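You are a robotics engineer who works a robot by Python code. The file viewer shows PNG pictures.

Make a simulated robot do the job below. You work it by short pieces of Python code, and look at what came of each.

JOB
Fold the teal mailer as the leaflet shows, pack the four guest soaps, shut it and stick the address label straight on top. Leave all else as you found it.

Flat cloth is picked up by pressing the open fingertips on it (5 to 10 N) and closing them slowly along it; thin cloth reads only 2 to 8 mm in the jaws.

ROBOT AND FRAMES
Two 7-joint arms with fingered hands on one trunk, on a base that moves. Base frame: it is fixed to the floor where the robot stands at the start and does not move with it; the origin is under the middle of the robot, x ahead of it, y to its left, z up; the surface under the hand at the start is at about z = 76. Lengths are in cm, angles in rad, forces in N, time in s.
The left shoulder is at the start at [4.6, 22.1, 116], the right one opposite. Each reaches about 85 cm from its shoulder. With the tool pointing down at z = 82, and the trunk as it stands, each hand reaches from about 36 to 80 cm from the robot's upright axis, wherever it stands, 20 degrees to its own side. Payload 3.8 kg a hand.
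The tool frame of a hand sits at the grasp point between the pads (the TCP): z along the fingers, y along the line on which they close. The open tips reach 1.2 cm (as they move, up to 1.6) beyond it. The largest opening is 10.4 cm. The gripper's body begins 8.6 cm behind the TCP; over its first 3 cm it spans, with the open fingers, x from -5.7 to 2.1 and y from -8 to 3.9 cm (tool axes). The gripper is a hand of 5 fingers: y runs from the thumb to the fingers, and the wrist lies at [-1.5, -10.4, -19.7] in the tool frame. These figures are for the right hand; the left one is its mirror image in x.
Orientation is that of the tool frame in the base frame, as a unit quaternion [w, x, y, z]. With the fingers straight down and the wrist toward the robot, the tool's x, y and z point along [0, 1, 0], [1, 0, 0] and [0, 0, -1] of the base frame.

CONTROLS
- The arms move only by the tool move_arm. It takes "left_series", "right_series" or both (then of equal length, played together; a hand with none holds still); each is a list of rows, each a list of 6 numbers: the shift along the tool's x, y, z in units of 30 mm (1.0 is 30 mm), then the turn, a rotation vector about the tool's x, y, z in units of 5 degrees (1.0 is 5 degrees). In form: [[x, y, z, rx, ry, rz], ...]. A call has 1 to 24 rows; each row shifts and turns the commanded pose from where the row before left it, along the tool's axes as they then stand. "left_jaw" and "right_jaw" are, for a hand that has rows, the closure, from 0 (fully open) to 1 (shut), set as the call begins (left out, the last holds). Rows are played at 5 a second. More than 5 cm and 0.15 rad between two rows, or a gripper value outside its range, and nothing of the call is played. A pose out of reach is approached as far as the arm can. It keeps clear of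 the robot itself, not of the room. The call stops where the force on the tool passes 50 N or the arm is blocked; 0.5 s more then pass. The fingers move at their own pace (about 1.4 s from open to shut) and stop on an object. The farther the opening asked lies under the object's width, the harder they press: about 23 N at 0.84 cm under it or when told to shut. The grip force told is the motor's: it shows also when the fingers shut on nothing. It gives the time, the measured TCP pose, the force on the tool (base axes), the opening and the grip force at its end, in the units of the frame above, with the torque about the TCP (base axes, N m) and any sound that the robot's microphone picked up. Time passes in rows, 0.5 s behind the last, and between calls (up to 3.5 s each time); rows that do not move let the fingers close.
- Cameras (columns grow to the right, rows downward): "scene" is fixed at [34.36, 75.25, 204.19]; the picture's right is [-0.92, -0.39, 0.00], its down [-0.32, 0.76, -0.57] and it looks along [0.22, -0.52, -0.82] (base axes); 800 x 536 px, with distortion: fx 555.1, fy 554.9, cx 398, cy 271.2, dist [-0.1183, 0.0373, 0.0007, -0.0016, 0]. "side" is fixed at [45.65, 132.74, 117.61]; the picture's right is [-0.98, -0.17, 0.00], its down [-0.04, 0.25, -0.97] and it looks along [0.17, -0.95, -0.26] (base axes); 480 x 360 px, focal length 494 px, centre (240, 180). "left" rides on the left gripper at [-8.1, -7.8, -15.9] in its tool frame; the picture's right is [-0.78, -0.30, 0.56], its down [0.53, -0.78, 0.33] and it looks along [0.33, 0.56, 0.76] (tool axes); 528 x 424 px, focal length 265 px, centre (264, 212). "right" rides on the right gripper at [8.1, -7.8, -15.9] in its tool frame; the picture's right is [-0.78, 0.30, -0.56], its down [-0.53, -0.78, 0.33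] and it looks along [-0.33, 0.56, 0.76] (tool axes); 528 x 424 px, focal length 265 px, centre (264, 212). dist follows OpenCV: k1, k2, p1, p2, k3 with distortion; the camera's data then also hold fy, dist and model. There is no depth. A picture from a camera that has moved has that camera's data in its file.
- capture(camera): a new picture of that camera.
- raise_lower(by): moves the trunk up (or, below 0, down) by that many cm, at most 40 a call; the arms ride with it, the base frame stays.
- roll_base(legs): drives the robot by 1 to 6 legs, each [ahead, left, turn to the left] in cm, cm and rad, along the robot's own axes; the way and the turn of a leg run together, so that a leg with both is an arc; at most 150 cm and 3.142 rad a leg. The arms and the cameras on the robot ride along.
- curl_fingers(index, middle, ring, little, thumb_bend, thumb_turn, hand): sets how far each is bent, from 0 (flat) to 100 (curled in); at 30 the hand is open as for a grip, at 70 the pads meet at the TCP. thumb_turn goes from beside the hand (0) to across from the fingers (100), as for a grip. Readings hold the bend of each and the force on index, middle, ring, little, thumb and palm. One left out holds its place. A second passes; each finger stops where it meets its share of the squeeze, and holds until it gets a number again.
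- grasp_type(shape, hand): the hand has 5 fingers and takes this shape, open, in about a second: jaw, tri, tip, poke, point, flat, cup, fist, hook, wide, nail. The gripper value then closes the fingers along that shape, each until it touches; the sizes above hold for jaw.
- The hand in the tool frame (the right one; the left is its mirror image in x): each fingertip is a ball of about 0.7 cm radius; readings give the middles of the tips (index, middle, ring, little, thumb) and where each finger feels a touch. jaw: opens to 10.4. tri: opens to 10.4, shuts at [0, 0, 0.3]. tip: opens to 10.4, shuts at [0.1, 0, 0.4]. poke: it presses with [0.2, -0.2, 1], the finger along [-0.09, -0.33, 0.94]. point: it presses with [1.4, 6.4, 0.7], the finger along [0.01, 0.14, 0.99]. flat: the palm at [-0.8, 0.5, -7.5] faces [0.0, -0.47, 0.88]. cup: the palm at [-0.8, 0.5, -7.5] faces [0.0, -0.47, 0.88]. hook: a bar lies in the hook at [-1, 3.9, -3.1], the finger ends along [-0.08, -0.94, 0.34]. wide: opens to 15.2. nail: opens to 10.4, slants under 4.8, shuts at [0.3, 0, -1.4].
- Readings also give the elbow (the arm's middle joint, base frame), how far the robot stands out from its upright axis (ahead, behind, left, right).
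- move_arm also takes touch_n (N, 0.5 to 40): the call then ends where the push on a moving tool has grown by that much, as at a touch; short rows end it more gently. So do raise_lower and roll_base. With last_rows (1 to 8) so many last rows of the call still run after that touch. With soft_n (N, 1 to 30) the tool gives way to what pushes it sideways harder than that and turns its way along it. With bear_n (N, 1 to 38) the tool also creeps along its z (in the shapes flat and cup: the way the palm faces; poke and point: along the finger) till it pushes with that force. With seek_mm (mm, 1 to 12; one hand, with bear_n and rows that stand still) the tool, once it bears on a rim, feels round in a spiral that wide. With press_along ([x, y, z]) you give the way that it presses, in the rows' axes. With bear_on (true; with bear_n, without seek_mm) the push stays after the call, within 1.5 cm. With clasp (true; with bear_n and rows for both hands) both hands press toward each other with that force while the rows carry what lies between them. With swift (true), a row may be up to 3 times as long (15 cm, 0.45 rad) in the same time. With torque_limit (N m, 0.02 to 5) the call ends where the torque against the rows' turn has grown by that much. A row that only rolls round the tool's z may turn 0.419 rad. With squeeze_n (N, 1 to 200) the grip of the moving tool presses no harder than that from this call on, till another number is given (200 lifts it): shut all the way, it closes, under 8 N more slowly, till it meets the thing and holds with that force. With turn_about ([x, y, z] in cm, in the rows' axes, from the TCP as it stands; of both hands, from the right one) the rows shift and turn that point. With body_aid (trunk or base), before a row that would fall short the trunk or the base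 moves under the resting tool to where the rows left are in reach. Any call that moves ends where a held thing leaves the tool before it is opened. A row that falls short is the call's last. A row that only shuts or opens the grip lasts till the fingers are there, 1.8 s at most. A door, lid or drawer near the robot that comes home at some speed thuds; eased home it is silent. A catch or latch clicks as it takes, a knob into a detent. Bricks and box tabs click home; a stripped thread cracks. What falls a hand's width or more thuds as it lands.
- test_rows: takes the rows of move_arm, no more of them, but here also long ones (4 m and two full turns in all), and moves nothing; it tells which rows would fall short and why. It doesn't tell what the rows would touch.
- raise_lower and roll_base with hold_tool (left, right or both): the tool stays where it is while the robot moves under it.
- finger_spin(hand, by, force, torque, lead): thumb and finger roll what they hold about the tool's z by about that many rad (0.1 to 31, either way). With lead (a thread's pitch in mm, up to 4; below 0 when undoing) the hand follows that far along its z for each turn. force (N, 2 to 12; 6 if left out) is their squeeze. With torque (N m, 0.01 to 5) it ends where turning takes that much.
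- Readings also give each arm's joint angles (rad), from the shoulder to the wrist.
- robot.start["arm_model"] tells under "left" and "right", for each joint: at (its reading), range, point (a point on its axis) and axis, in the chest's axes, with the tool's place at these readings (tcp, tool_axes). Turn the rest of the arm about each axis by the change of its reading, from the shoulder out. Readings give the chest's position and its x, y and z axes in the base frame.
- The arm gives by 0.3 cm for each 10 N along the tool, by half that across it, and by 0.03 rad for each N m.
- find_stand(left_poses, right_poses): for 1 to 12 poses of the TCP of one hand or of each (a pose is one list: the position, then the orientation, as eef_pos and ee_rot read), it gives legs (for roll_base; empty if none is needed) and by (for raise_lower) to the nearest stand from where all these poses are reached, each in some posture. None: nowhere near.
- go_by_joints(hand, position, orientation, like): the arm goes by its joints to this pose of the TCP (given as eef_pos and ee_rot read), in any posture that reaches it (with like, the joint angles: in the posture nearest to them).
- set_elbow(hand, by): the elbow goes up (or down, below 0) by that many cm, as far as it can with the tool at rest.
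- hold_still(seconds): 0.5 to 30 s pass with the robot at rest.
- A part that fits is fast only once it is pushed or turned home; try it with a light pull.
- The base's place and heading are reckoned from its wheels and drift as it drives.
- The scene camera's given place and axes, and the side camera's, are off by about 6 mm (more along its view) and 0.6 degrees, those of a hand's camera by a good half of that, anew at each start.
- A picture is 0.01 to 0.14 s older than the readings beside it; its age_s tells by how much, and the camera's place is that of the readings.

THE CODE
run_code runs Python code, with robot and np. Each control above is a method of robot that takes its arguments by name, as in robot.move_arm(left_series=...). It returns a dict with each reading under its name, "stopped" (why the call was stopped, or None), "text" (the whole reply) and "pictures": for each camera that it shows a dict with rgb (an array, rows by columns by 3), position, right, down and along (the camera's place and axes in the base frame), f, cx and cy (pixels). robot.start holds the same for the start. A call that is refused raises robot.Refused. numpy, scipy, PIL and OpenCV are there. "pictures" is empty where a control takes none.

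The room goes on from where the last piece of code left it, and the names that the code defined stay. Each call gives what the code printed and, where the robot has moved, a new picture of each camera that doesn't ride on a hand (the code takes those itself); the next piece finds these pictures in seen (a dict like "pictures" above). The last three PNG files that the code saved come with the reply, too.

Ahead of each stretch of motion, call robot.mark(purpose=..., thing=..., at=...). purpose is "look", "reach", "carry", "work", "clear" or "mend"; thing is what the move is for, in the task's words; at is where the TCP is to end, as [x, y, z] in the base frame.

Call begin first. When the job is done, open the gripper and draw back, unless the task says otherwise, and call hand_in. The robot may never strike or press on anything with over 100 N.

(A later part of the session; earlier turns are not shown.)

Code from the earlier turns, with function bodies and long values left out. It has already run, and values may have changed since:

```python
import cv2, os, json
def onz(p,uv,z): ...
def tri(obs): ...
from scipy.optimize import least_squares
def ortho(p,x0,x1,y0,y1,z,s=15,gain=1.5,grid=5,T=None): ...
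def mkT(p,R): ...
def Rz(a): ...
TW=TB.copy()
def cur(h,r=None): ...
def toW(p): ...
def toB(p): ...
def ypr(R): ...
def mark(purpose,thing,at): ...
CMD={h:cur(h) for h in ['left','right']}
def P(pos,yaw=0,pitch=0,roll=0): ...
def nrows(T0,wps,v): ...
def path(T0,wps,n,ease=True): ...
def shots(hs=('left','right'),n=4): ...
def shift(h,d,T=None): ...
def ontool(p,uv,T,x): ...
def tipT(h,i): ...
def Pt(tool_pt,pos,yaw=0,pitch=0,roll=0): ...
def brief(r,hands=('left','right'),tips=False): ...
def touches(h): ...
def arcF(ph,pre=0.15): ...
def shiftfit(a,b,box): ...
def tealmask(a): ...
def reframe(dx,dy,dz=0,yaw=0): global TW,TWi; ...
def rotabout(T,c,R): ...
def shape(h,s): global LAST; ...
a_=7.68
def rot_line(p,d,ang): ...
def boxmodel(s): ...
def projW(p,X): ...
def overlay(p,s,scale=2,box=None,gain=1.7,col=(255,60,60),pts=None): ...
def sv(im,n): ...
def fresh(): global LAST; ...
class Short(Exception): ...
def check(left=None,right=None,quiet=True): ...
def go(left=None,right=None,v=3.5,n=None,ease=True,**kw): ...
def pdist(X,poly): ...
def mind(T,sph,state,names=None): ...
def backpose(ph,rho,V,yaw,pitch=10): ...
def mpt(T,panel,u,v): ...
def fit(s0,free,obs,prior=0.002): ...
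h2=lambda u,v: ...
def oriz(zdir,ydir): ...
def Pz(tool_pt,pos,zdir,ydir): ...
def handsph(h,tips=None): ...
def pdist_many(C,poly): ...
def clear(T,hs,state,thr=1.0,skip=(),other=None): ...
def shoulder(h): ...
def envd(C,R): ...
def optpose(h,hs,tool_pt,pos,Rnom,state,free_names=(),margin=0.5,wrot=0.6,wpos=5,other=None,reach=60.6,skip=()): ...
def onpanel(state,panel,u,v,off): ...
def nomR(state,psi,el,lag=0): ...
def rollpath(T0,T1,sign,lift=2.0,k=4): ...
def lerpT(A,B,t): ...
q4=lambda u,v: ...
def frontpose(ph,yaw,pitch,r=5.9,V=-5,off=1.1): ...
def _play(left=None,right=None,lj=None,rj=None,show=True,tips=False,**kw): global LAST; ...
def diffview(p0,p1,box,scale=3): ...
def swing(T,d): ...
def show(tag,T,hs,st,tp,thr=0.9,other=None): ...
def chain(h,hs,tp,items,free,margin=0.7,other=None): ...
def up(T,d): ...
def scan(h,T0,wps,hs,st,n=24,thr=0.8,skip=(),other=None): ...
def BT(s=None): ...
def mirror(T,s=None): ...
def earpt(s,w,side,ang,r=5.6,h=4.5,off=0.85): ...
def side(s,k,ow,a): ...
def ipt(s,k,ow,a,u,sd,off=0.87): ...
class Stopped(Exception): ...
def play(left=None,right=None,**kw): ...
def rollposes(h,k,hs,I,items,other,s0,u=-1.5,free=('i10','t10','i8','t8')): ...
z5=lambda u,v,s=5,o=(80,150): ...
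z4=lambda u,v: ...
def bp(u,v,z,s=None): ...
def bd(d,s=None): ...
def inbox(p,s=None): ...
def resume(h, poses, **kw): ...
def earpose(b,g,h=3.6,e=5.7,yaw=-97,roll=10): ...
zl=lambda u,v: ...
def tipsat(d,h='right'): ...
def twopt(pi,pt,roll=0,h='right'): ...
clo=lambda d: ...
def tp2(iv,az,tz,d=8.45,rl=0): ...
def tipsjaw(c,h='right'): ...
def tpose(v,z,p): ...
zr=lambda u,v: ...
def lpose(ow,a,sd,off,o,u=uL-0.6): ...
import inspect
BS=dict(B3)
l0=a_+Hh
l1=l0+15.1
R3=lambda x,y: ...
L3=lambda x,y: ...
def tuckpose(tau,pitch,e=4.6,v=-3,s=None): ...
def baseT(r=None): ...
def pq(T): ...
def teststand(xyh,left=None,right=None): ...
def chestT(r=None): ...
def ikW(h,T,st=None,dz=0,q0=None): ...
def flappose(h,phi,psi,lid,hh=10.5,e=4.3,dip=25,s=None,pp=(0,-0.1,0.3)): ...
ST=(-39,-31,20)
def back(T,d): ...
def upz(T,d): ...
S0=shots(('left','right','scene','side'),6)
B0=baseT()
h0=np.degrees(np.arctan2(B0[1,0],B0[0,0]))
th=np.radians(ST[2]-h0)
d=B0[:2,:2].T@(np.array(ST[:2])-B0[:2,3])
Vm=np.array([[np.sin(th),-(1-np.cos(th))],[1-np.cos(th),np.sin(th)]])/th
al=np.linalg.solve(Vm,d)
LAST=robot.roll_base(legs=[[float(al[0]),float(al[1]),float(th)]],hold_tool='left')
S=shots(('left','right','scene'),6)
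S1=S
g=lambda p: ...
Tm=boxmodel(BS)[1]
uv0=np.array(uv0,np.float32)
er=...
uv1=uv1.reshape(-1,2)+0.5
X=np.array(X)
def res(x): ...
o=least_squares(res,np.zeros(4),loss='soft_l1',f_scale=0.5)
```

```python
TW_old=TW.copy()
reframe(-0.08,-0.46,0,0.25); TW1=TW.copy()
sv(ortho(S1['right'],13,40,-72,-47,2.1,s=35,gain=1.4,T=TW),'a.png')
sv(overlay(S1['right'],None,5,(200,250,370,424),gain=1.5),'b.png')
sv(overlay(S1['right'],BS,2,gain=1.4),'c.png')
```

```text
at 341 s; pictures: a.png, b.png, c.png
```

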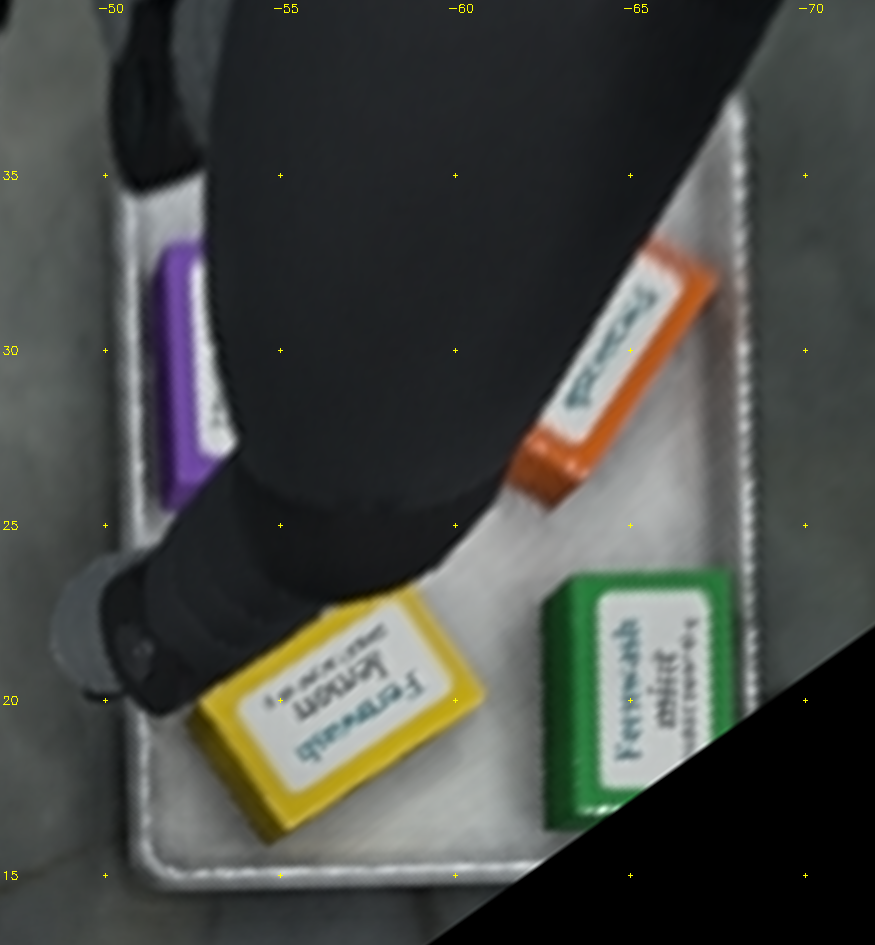

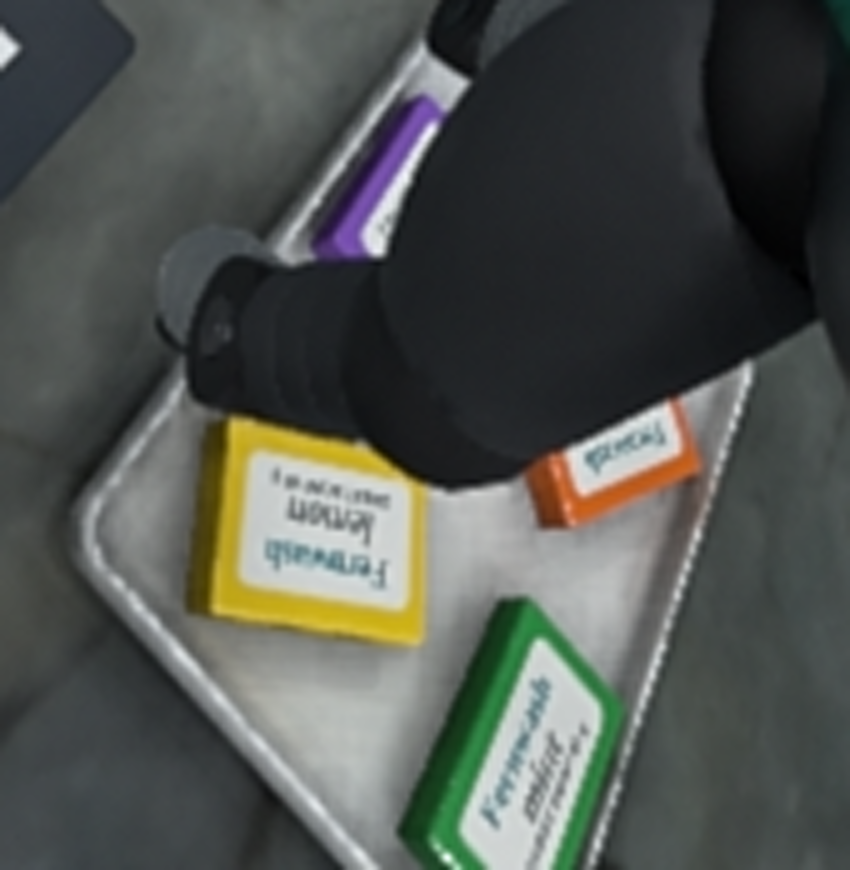

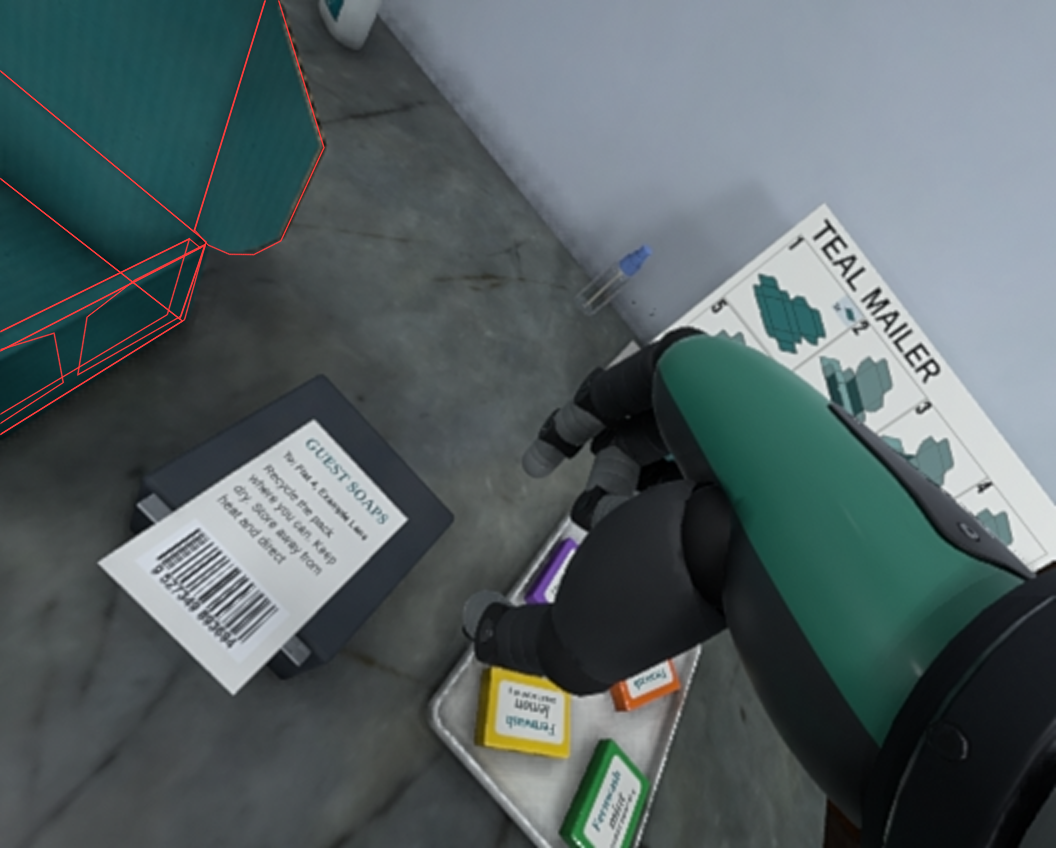

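```python
mark('reach','lemon guest soap',[20.3,-56.75,1.6])
shape('right','tri'); CMD['right']=cur('right')
r=go(right=[P([19.2,-53.5,13],31,2),P([20.3,-56.75,6.5],33.5)],v=3.5,rj=0.35)
brief(r,('right',),True)
S2=shots(('right',),6)
sv(overlay(S2['right'],None,2,gain=1.4),'a.png'); sv(ortho(S2['right'],13,40,-72,-47,1.8,s=35,gain=1.3,T=TW),'b.png')
```

```text
t 341.4 stopped: 
  right W [ 14.97 -43.4   19.98] ypr [23.4  8.  -0.1] F [ 0.4 -0.2 -0.4] gap 9.89 tri ff [0.0, 0.0, 0.0, 0.1, 0.1, 0.0] elb [-16. -72.  24.]
    tipsW [[19.95, -40.34, 20.48], [20.06, -42.13, 20.35], [14.61, -46.27, 25.34], [14.95, -47.41, 26.02], [9.53, -45.7, 18.94]] 
    tool [[0.83, 5.79, 0.3], [-0.86, 5.17, 0.35], [-2.5, -0.72, -5.51], [-3.69, -0.76, -6.2], [0.05, -6.0, 0.21]]
t 343.5 stopped: 
  right W [ 20.18 -56.66   6.62] ypr [33.5  0.3  0. ] F [-0.4  0.2 -0.3] gap 6.77 tri ff [0.0, 0.0, 0.0, 0.0, 0.1, 0.0] elb [-19. -73.  23.]
t 343.5 stopped: 
  right W [ 20.18 -56.66   6.62] ypr [33.5  0.3  0. ] F [-0.4  0.2 -0.3] gap 6.77 tri ff [0.0, 0.0, 0.0, 0.0, 0.1, 0.0] elb [-19. -73.  23.]
    tipsW [[23.2, -53.72, 6.25], [24.14, -55.17, 6.22], [20.94, -59.16, 12.12], [21.46, -60.18, 12.85], [16.79, -58.95, 6.3]] 
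    tool [[0.79, 4.14, 0.39], [-0.94, 4.12, 0.42], [-2.5, -0.72, -5.51], [-3.64, -0.85, -6.24], [-0.04, -4.09, 0.3]]
at 344 s; pictures: scene, side, a.png, b.png
```

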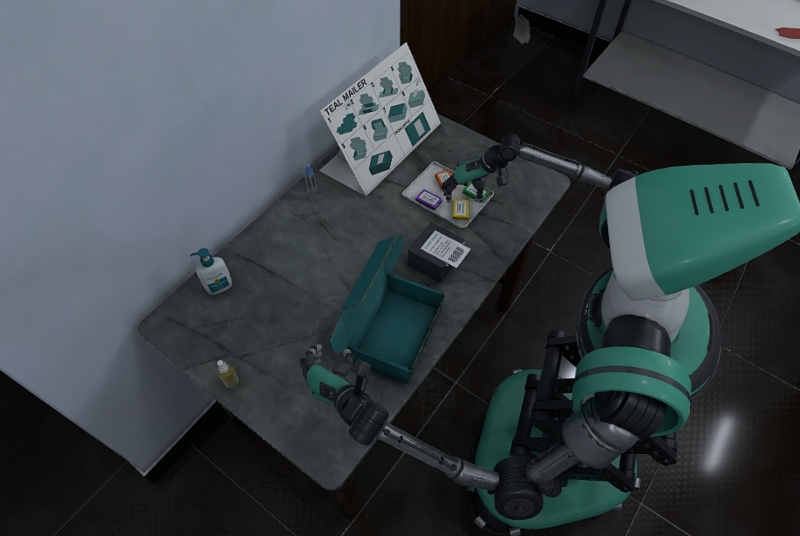

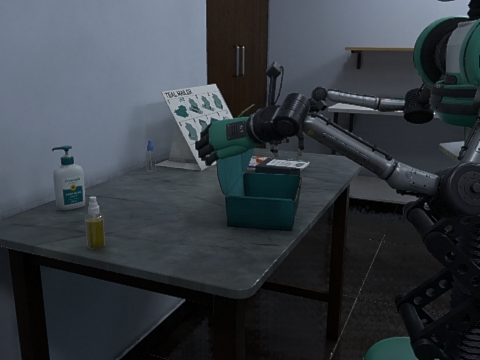

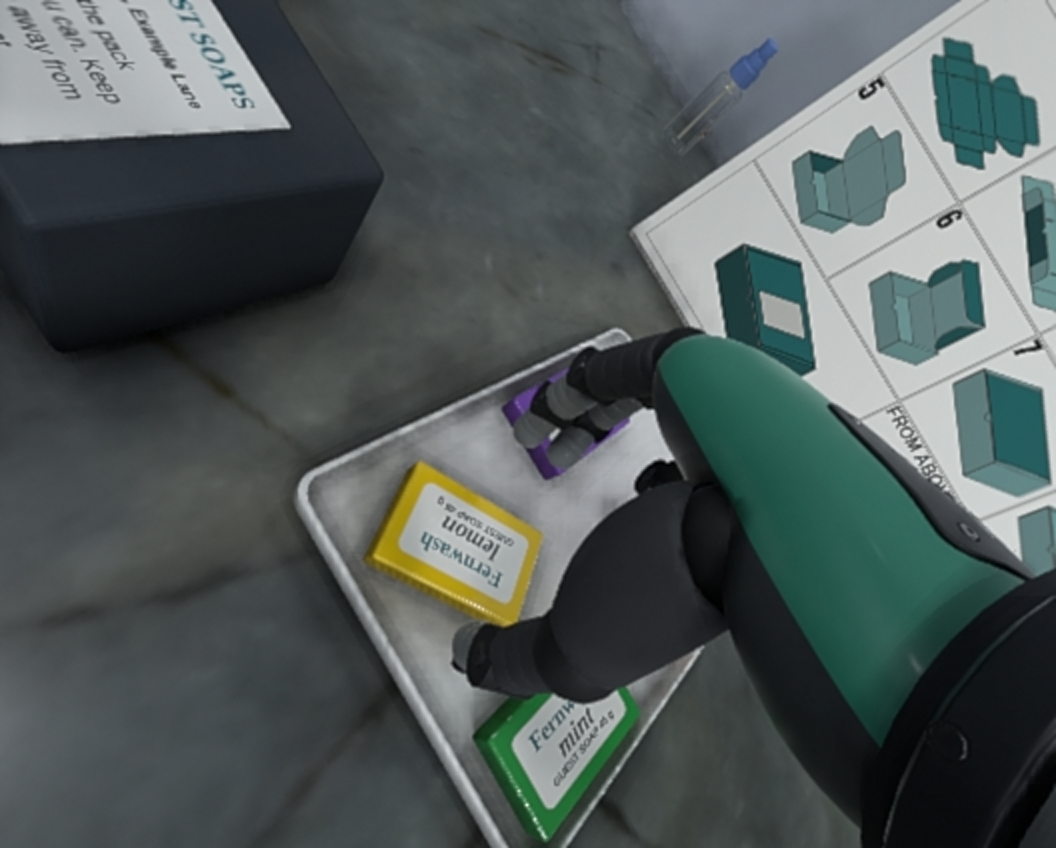

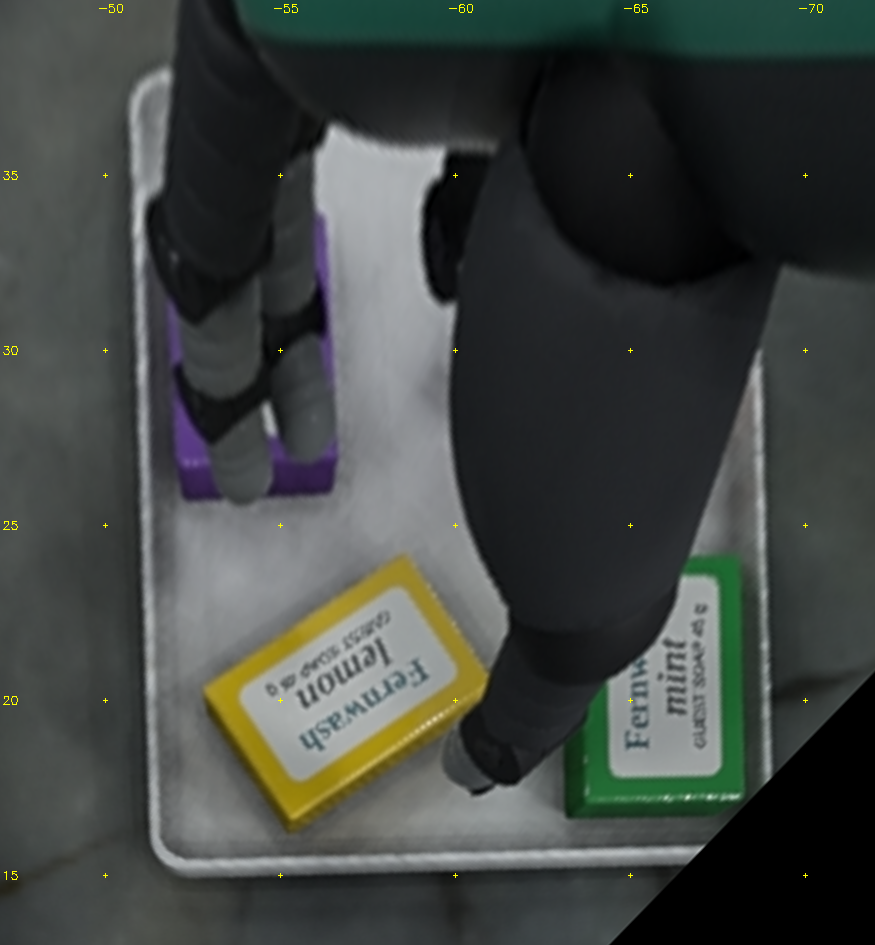

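```python
def tipstri(gap):
    d=gap+1.4; return np.array([[0.79,d/2,0.4],[-0.94,d/2,0.42],[-2.5,-0.72,-5.51],[-3.64,-0.85,-6.24],[0,-d/2,0.3]])
for nm,gap,yaw,L in (('narrow',5.6,0,[(u,v) for u in (0,1,2,3,3.5) for v in (4.2,-4.2)]),('long',7.8,90,[(u,v) for u in (-2,-3) for v in (5.2,4.6,-3.6,-4.2)])):
    for u,v in L:
        print(nm,u,v,clear(P(bp(u,v,1.55,BS),BS['yaw']+yaw),handsph('right',tipstri(gap)),BS,1.5,skip=('floor','table','feL','feR','beL','beR','owL','owR')))
```

```text
narrow 0 4.2 {}
narrow 0 -4.2 {'spR': 'l2 1.5', 'iwR': 'l2 1.5'}
narrow 1 4.2 {'back': 'm5 0.6', 'lid': 'm4 1.2'}
narrow 1 -4.2 {'back': 'm5 0.6', 'lid': 'm4 1.2', 'spR': 'l2 1.5', 'iwR': 'l2 1.5'}
narrow 2 4.2 {'back': 'm5 -0.4', 'lid': 'm4 0.4'}
narrow 2 -4.2 {'back': 'm5 -0.4', 'lid': 'm4 0.4', 'spR': 'l2 1.5', 'iwR': 'l2 1.5'}
narrow 3 4.2 {'back': 'm4 -0.8', 'lid': 'm2 -0.3'}
narrow 3 -4.2 {'back': 'm4 -0.8', 'lid': 'm2 -0.3', 'spR': 'l2 1.5', 'iwR': 'l2 1.5'}
narrow 3.5 4.2 {'back': 'i5 -0.9', 'lid': 'm2 -0.8'}
narrow 3.5 -4.2 {'back': 'i5 -0.9', 'lid': 'm2 -0.8', 'spR': 'l2 1.5', 'iwR': 'l2 1.5'}
long -2 5.2 {'spL': 'm4 -0.0', 'iwL': 'm5 -0.9'}
long -2 4.6 {'spL': 'm4 0.3', 'iwL': 'm5 -0.4'}
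long -2 -3.6 {'spR': 't4 1.0', 'iwR': 't4 1.0'}
long -2 -4.2 {'spR': 't4 0.4', 'iwR': 't4 0.4'}
long -3 5.2 {'spL': 'm4 -0.0', 'iwL': 'm5 -0.9'}
long -3 4.6 {'spL': 'm4 0.3', 'iwL': 'm5 -0.4'}
long -3 -3.6 {'spR': 't4 1.0', 'iwR': 't4 1.0'}
long -3 -4.2 {'spR': 't4 0.4', 'iwR': 't4 0.4'}
at 344 s; pictures: none, as the robot has not moved
```

```python
BY=BS['yaw']
SK=('floor','table','feL','feR','beL','beR','owL','owR')
GY=P([20.45,-56.95,1.6],33.5,2)
def carry_back(G,v,u=1.55):
    y=ypr(G[:3,:3])[0]
    return [upz(G,4),P([14.5,-46,11.5],(y+BY)/2+3,2),P(bp(-2.5,-15,11.5,BS),BY+1,3),P(bp(0.6,v-1.0,9.5,BS),BY,4),P(bp(u,v,5,BS),BY,4),P(bp(u,v,1.6,BS),BY,4)]
W_=carry_back(GY,4.3)
scan('right',GY,W_,handsph('right',tipstri(4.4)),BS,40,1.2,skip=SK,other=(cur('left'),handsph('left')))
print(check(right=path(CMD['right'],[GY]+W_,24)))
r=go(right=[GY],n=5,rj=0.42)
r=play(right=[CMD['right']]*3,rj=1.0,squeeze_n=12); brief(r,('right',),True)
S3=shots(('right',),4); sv(overlay(S3['right'],None,2,gain=1.4),'a.png')
```

```text
36 [ 9.8 -8.   6.6] {'lid': 'm5 1.1'}
37 [ 9.9 -7.9  5. ] {'back': 'm5 1.1', 'lid': 'm5 0.9'}
38 [ 9.9 -7.9  3.4] {'back': 'm5 0.8', 'lid': 'm5 0.9'}
39 [ 9.9 -7.9  1.8] {'back': 'm5 0.7', 'lid': 'm4 1.1'}
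True
   (right off plan by 0.38)
t 345.1 stopped: 
  right W [ 20.72 -57.17   1.74] ypr [33.4  1.8 -0.1] F [-0.1  0.1  5.5] gap 6.09 tri ff [0.1, 0.1, 0.0, 0.0, 4.9, 0.1] elb [-20. -72.  21.]
     right_touch [None, None, None, None, [0.41, -4.32, 1.23]]
t 347.3 stopped: 
  right W [ 20.6  -56.97   1.63] ypr [33.4  1.5 -0.1] F [-1.3 -0.8  4.2] gap 3.71 tri ff [5.9, 5.8, 0.0, 0.1, 16.8, 0.0] elb [-20. -72.  22.]
     right_mean force [-1.21, -0.19, 4.96]
     right_touch [[0.93, 1.78, 0.43], [-0.84, 1.66, 0.4], None, None, [0.05, -3.13, 0.64]]
t 347.3 stopped: 
  right W [ 20.6  -56.97   1.63] ypr [33.4  1.5 -0.1] F [-1.3 -0.8  4.2] gap 3.71 tri ff [5.9, 5.8, 0.0, 0.1, 16.8, 0.0] elb [-20. -72.  22.]
    tipsW [[21.95, -55.01, 1.24], [22.86, -56.43, 1.29], [21.13, -59.46, 7.92], [21.79, -60.53, 8.39], [17.78, -58.83, 1.22]] 
    tool [[0.89, 2.2, 0.45], [-0.79, 2.18, 0.4], [-2.38, -0.76, -6.31], [-3.64, -0.79, -6.78], [0.0, -3.39, 0.32]]
     right_mean force [-1.21, -0.19, 4.96]
     right_touch [[0.93, 1.78, 0.43], [-0.84, 1.66, 0.4], None, None, [0.05, -3.13, 0.64]]
at 347 s; pictures: scene, side, a.png
```

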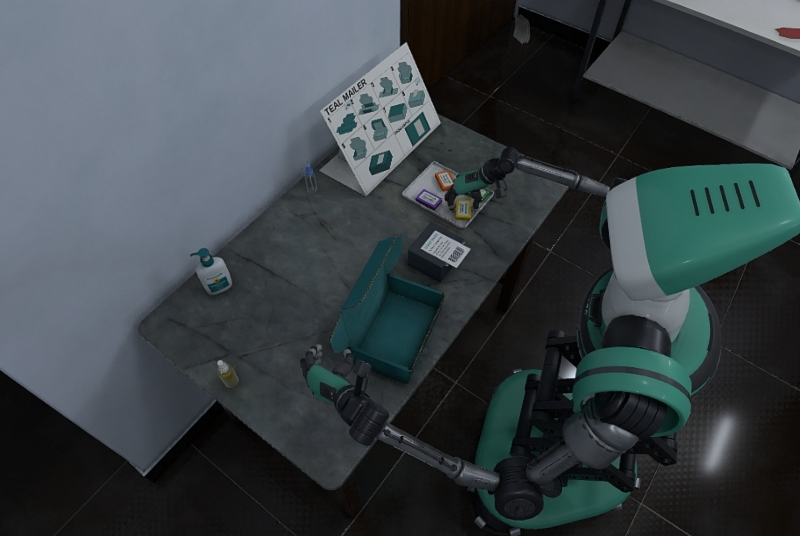

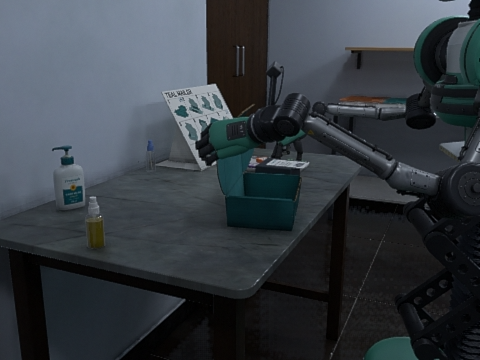

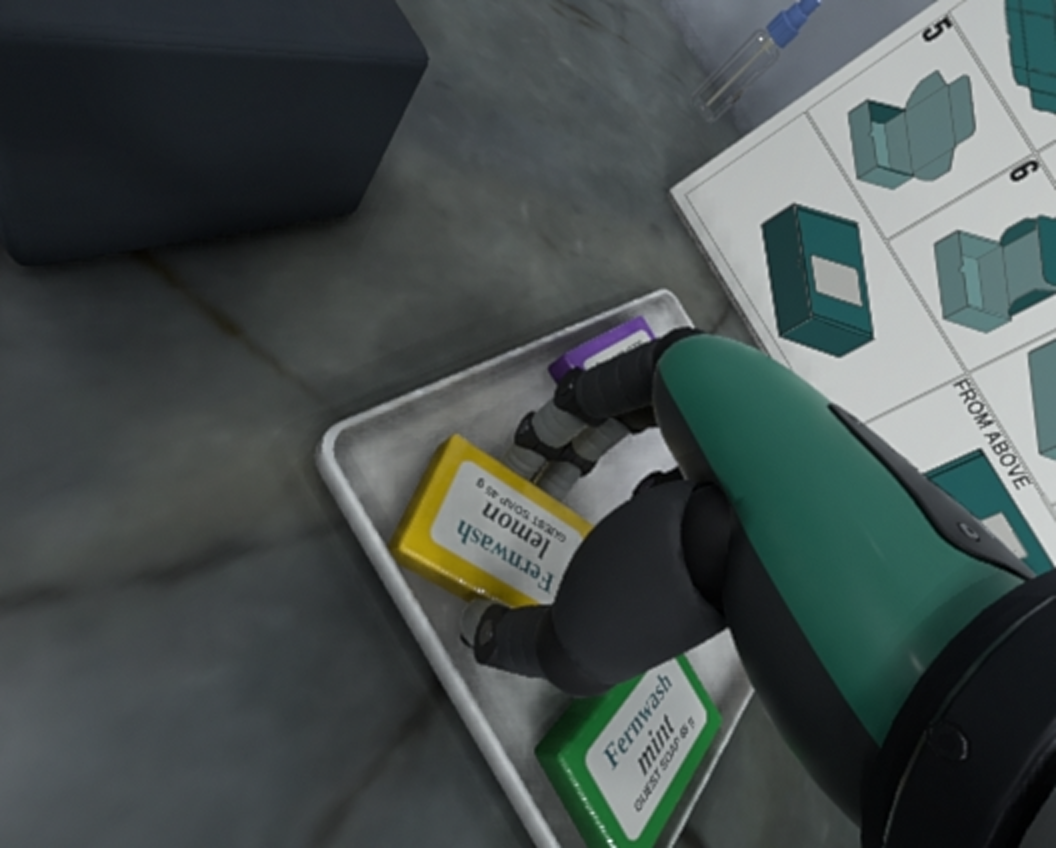

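```python
CMD['right']=upz(cur('right'),-0.12)
W_=carry_back(GY,4.3,2.0)
mark('carry','lemon guest soap',W_[-1][:3,3])
r=go(right=W_[:-1],v=3.8); brief(r,('right',),True)
S4=shots(('right','left'),4); sv(overlay(S4['right'],BS,2,gain=1.6),'a.png'); sv(overlay(S4['left'],BS,2,gain=1.6),'b.png')
```

```text
(right off plan by 0.37)
t 351.7 stopped: 
  right W [ 9.96 -7.71  5.18] ypr [14.6  4.1  0.2] F [-0.1 -0.4 -0.7] gap 3.68 tri ff [6.6, 5.7, 0.1, 0.0, 12.3, 0.0] elb [-11. -43.  18.]
     right_touch [[0.97, 1.75, 0.37], [-0.92, 1.88, 0.37], None, None, [-0.07, -2.78, 0.25]]
t 351.7 stopped: 
  right W [ 9.96 -7.71  5.18] ypr [14.6  4.1  0.2] F [-0.1 -0.4 -0.7] gap 3.68 tri ff [6.6, 5.7, 0.1, 0.0, 12.3, 0.0] elb [-11. -43.  18.]
    tipsW [[11.88, -6.29, 4.89], [12.36, -8.02, 4.87], [9.76, -10.42, 11.7], [9.91, -11.58, 12.13], [6.9, -8.5, 4.64]] 
    tool [[0.89, 2.2, 0.45], [-0.91, 2.22, 0.47], [-2.55, -0.41, -6.57], [-3.71, -0.52, -7.02], [0.0, -3.19, 0.32]]
     right_touch [[0.97, 1.75, 0.37], [-0.92, 1.88, 0.37], None, None, [-0.07, -2.78, 0.25]]
at 352 s; pictures: scene, side, a.png, b.png
```

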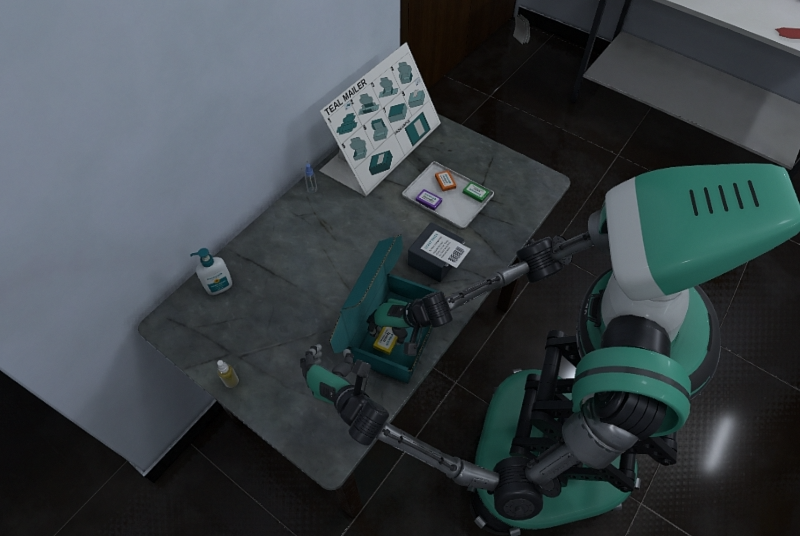

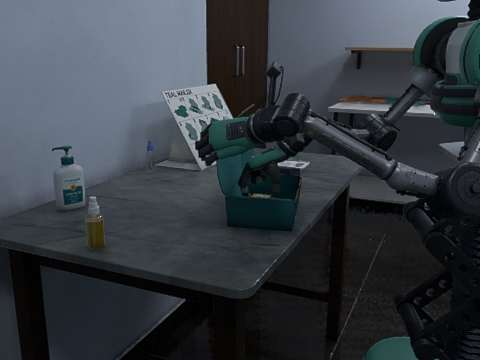

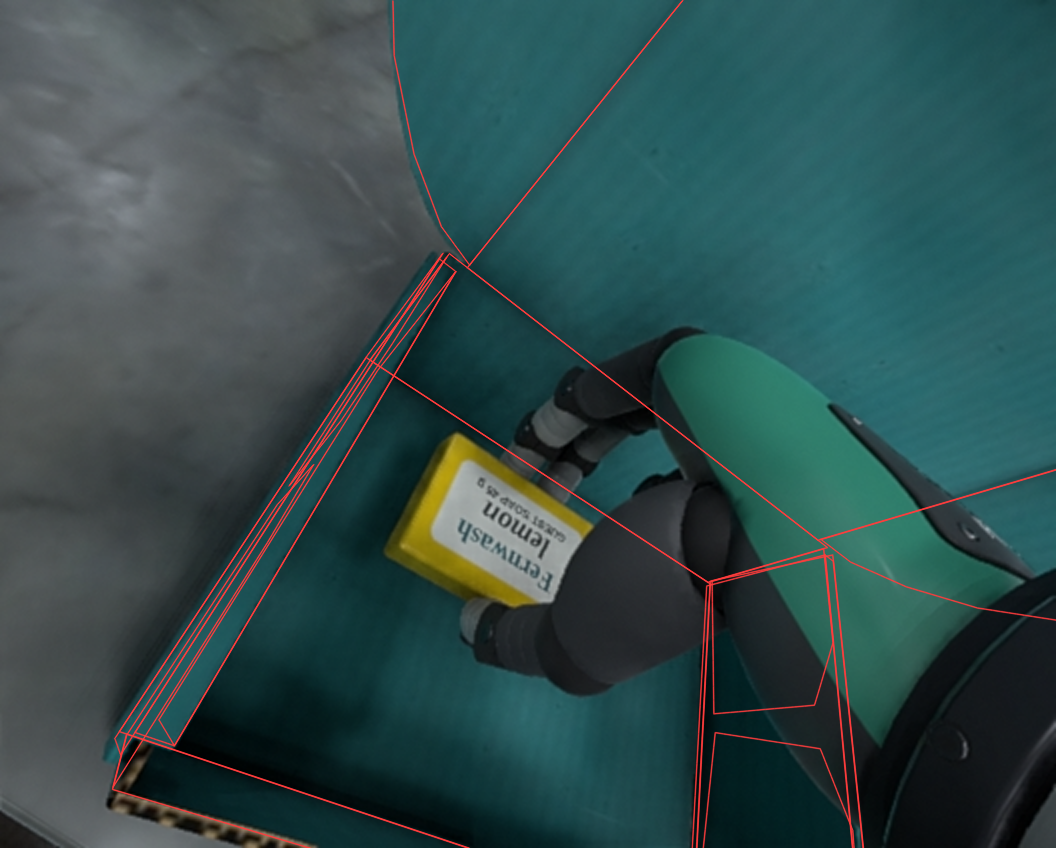

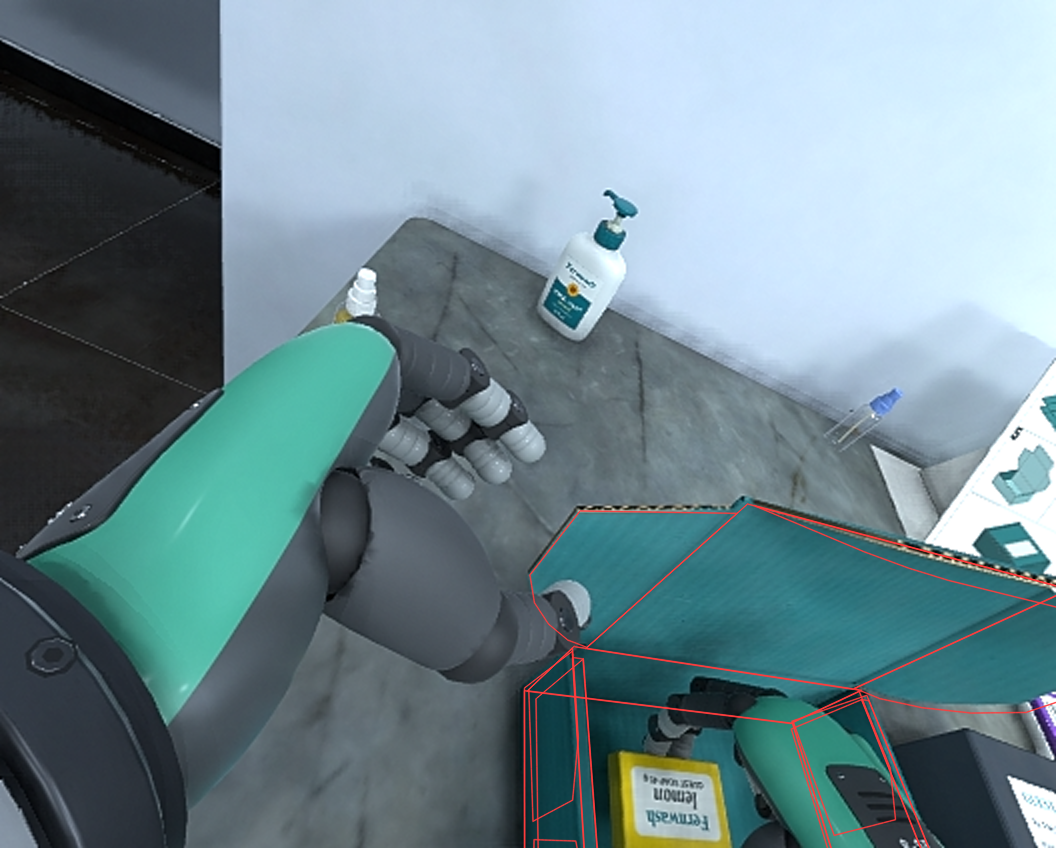

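```python
r=go(right=[P(bp(2.0,4.3,1.62,BS),BY,3.5)],n=4)
S5=shots(('right','left'),2)
print(r['right_ft_force'])
```

```text
(right off plan by 0.40)
t 352.9 stopped: 
  right W [ 9.97 -7.73  2.  ] ypr [14.5  3.6  0. ] F [ 0.   1.4 -0.2] gap 3.68 tri ff [6.5, 5.8, 0.0, 0.1, 12.3, 0.0] elb [-12. -43.  17.]
     right_touch [[0.94, 1.83, 0.44], [-0.76, 1.75, 0.4], None, None, [0.04, -2.85, 0.3]]
[0.4, 1.3, -0.2]
at 353 s; pictures: scene, side
```

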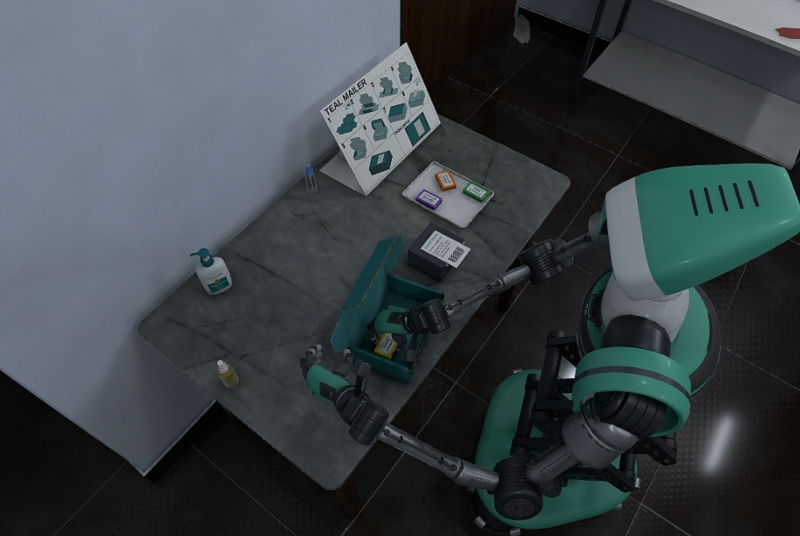

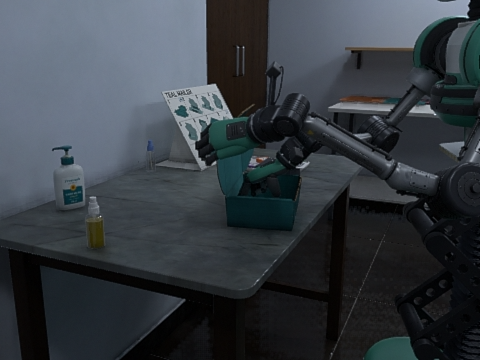

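```python
CMD['right']=cur('right'); T=cur('right')
GO=P([30.95,-63.85,1.75],55.3,0,-6)
HO=upz(GO,4.5); HO[:3,3]+=[-0.6,0,0]
def back_out(T,G):
    b=inbox(T[:3,3],BS); y=ypr(G[:3,:3])[0]
    return [upz(T,3),P(bp(0.2,b[1]-1.0,9.3,BS),BY,4),P(bp(-2.8,-15,11,BS),BY+2,3),P([16,-47,11.5],(y+BY)/2+3,2,-2)]
W_=back_out(T,GO)+[HO]
scan('right',T,W_,handsph('right',tipstri(5.4)),BS,40,0.6,skip=SK)
Tl=upz(T,-0.35)
PR=[Tl,Tl]+path(Tl,W_,22)
print(check(right=PR+[GO]))
mark('reach','orange guest soap',GO[:3,3])
r=play(right=PR,rj=0.47); brief(r,('right',),True)
S6=shots(('right','left'),4); sv(overlay(S6['right'],None,2,gain=1.4),'a.png'); sv(ortho(S6['right'],13,40,-72,-47,1.8,s=35,gain=1.3,T=TW),'b.png'); sv(overlay(S6['left'],BS,2,gain=1.6),'c.png')
```

```text
0 [10.  -7.7  3.8] {'back': 'm5 0.4', 'lid': 'm5 0.4'}
1 [ 9.9 -7.7  5.5] {'lid': 'm5 0.5'}
True
t 358.2 stopped: 
  right W [ 30.55 -63.87   6.  ] ypr [55.2  0.4 -5.9] F [-0.9 -0.5 -0.2] gap 5.62 tri ff [0.1, 0.0, 0.0, 0.0, 0.0, 0.1] elb [ -9. -69.  27.]
t 358.2 stopped: 
  right W [ 30.55 -63.87   6.  ] ypr [55.2  0.4 -5.9] F [-0.9 -0.5 -0.2] gap 5.62 tri ff [0.1, 0.0, 0.0, 0.0, 0.0, 0.1] elb [ -9. -69.  27.]
    tipsW [[31.86, -60.5, 5.49], [33.27, -61.58, 5.64], [31.79, -65.59, 11.84], [32.62, -66.27, 12.57], [28.53, -66.92, 5.75]] 
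    tool [[0.89, 3.51, 0.45], [-0.88, 3.43, 0.48], [-2.58, -0.66, -5.61], [-3.72, -0.75, -6.23], [-0.05, -3.66, 0.23]]
at 358 s; pictures: scene, side, a.png, b.png, c.png
```

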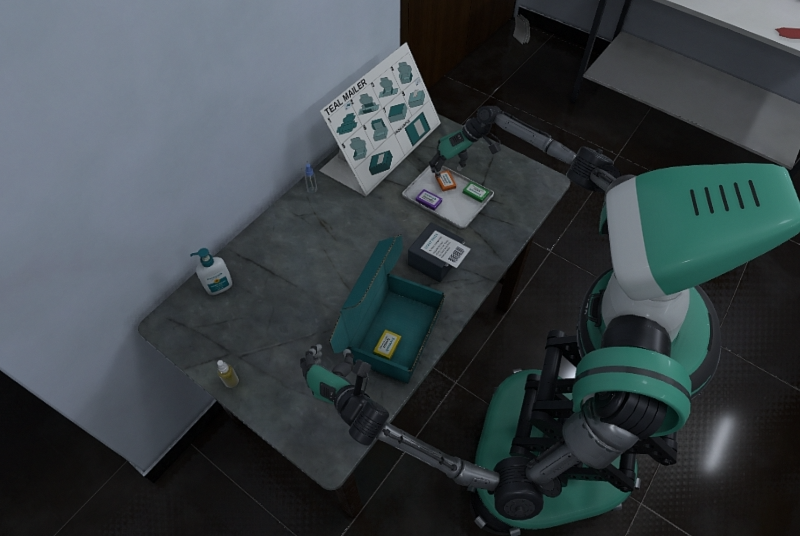

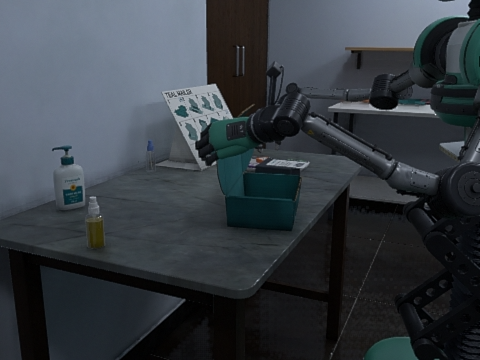

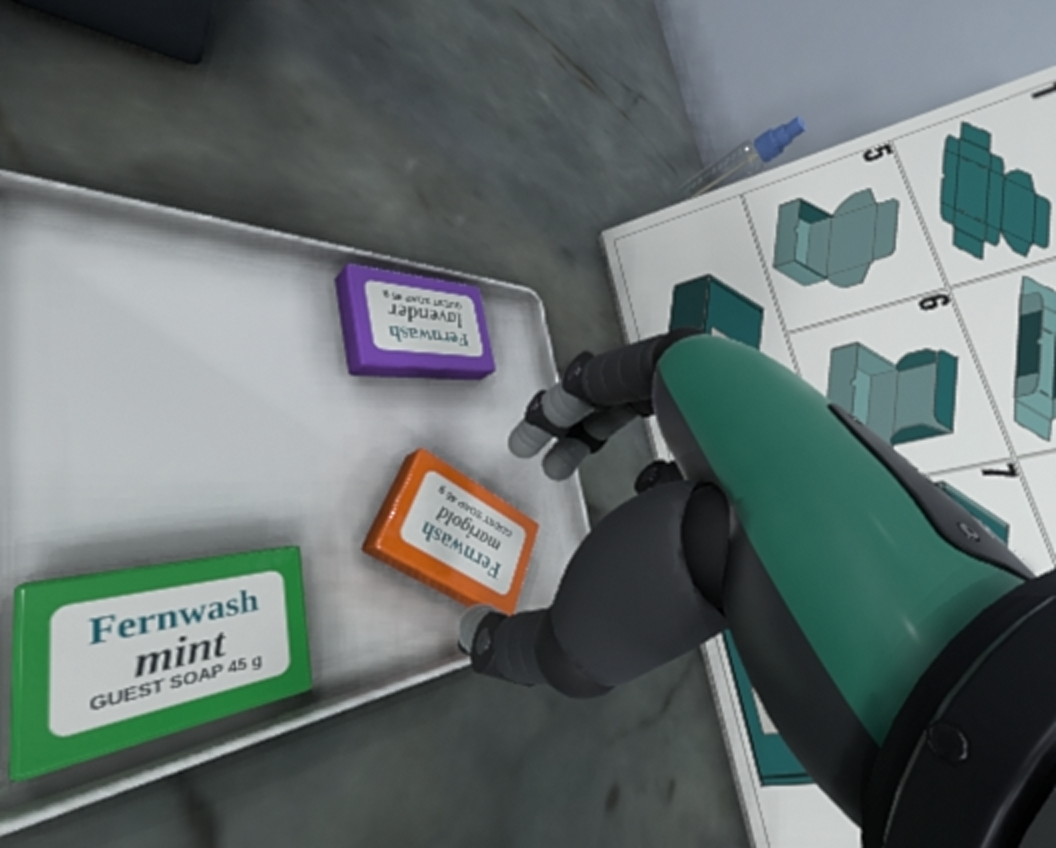

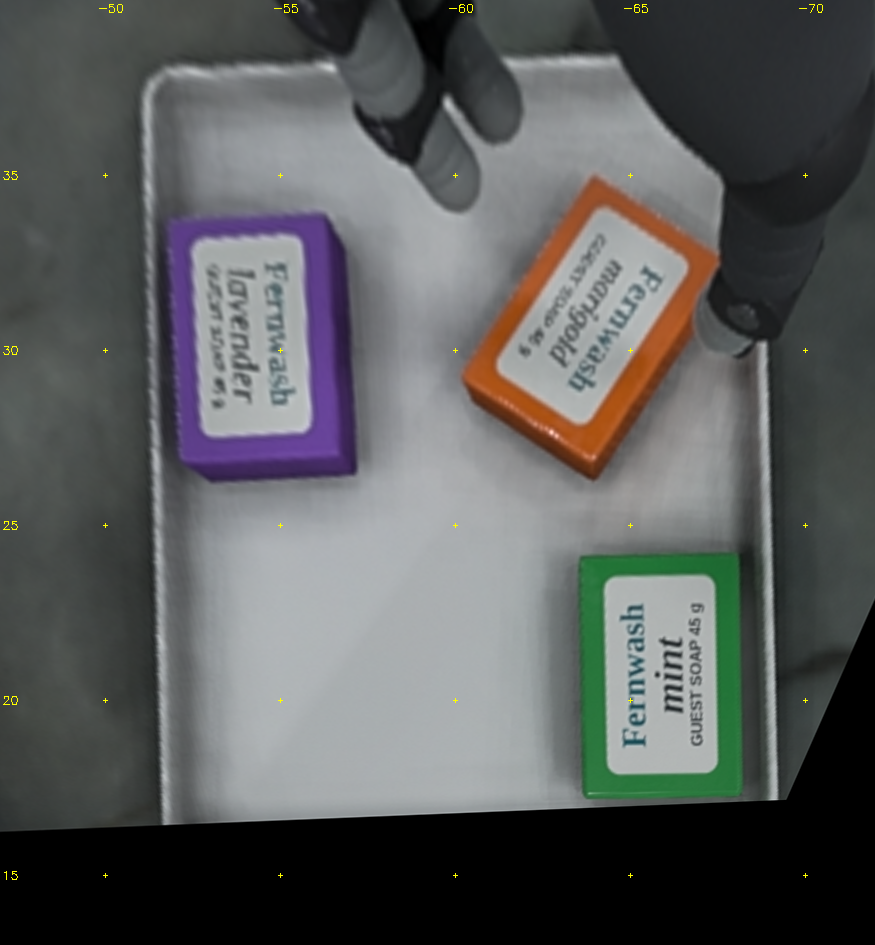

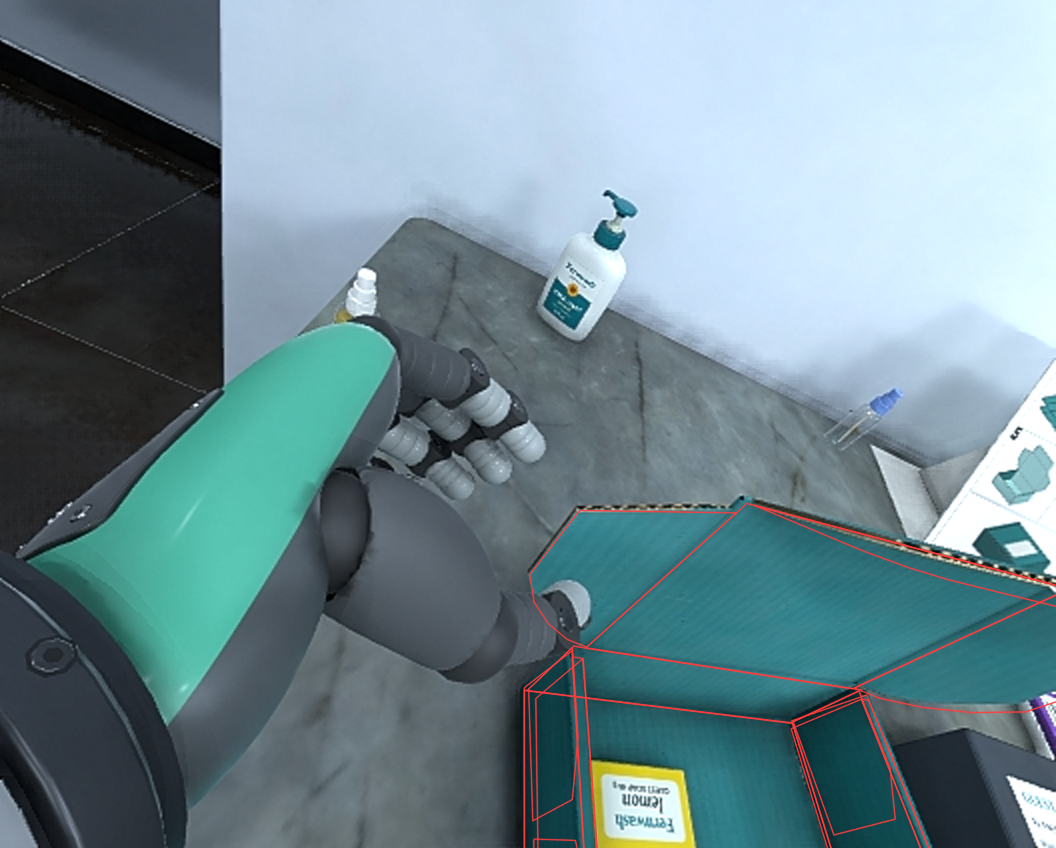

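```python
GO=P([30.97,-63.88,1.78],56.5,1.5,-5.5)
r=go(right=[GO],n=4)
r=play(right=[CMD['right']]*3,rj=1.0); brief(r,('right',),True)
t=np.array(r['right_fingertips']); cy=((t[0,1]+t[1,1])/2+t[4,1])/2; print('cy',cy)
S7=shots(('right',),2); sv(overlay(S7['right'],None,2,gain=1.4),'a.png')
```

```text
t 359.3 stopped: 
  right W [ 30.89 -63.99   1.79] ypr [56.5  1.2 -5.6] F [-0.7  0.4 -0.4] gap 5.62 tri ff [0.0, 0.0, 0.0, 0.1, 0.0, 0.1] elb [ -7. -67.  26.]
t 361.2 stopped: 
  right W [ 30.9  -63.98   1.76] ypr [56.5  1.2 -5.7] F [0.7 0.3 0.1] gap 4.0 tri ff [5.8, 5.7, 0.0, 0.0, 11.5, 0.1] elb [ -7. -67.  26.]
     right_mean force [0.11, -0.12, -0.08]
     right_touch [[0.87, 2.24, 0.39], [-0.79, 2.08, 0.44], None, None, [-0.03, -2.38, 0.29]]
t 361.2 stopped: 
  right W [ 30.9  -63.98   1.76] ypr [56.5  1.2 -5.7] F [0.7 0.3 0.1] gap 4.0 tri ff [5.8, 5.7, 0.0, 0.0, 11.5, 0.1] elb [ -7. -67.  26.]
    tipsW [[31.58, -61.32, 1.45], [32.95, -62.26, 1.52], [32.06, -65.7, 8.3], [32.85, -66.29, 8.98], [29.37, -66.5, 1.45]] 
    tool [[0.94, 2.59, 0.27], [-0.73, 2.56, 0.37], [-2.56, -0.66, -6.33], [-3.6, -0.7, -6.91], [-0.08, -2.95, 0.26]]
     right_mean force [0.11, -0.12, -0.08]
     right_touch [[0.87, 2.24, 0.39], [-0.79, 2.08, 0.44], None, None, [-0.03, -2.38, 0.29]]
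cy -0.1875
at 361 s; pictures: scene, side, a.png
```

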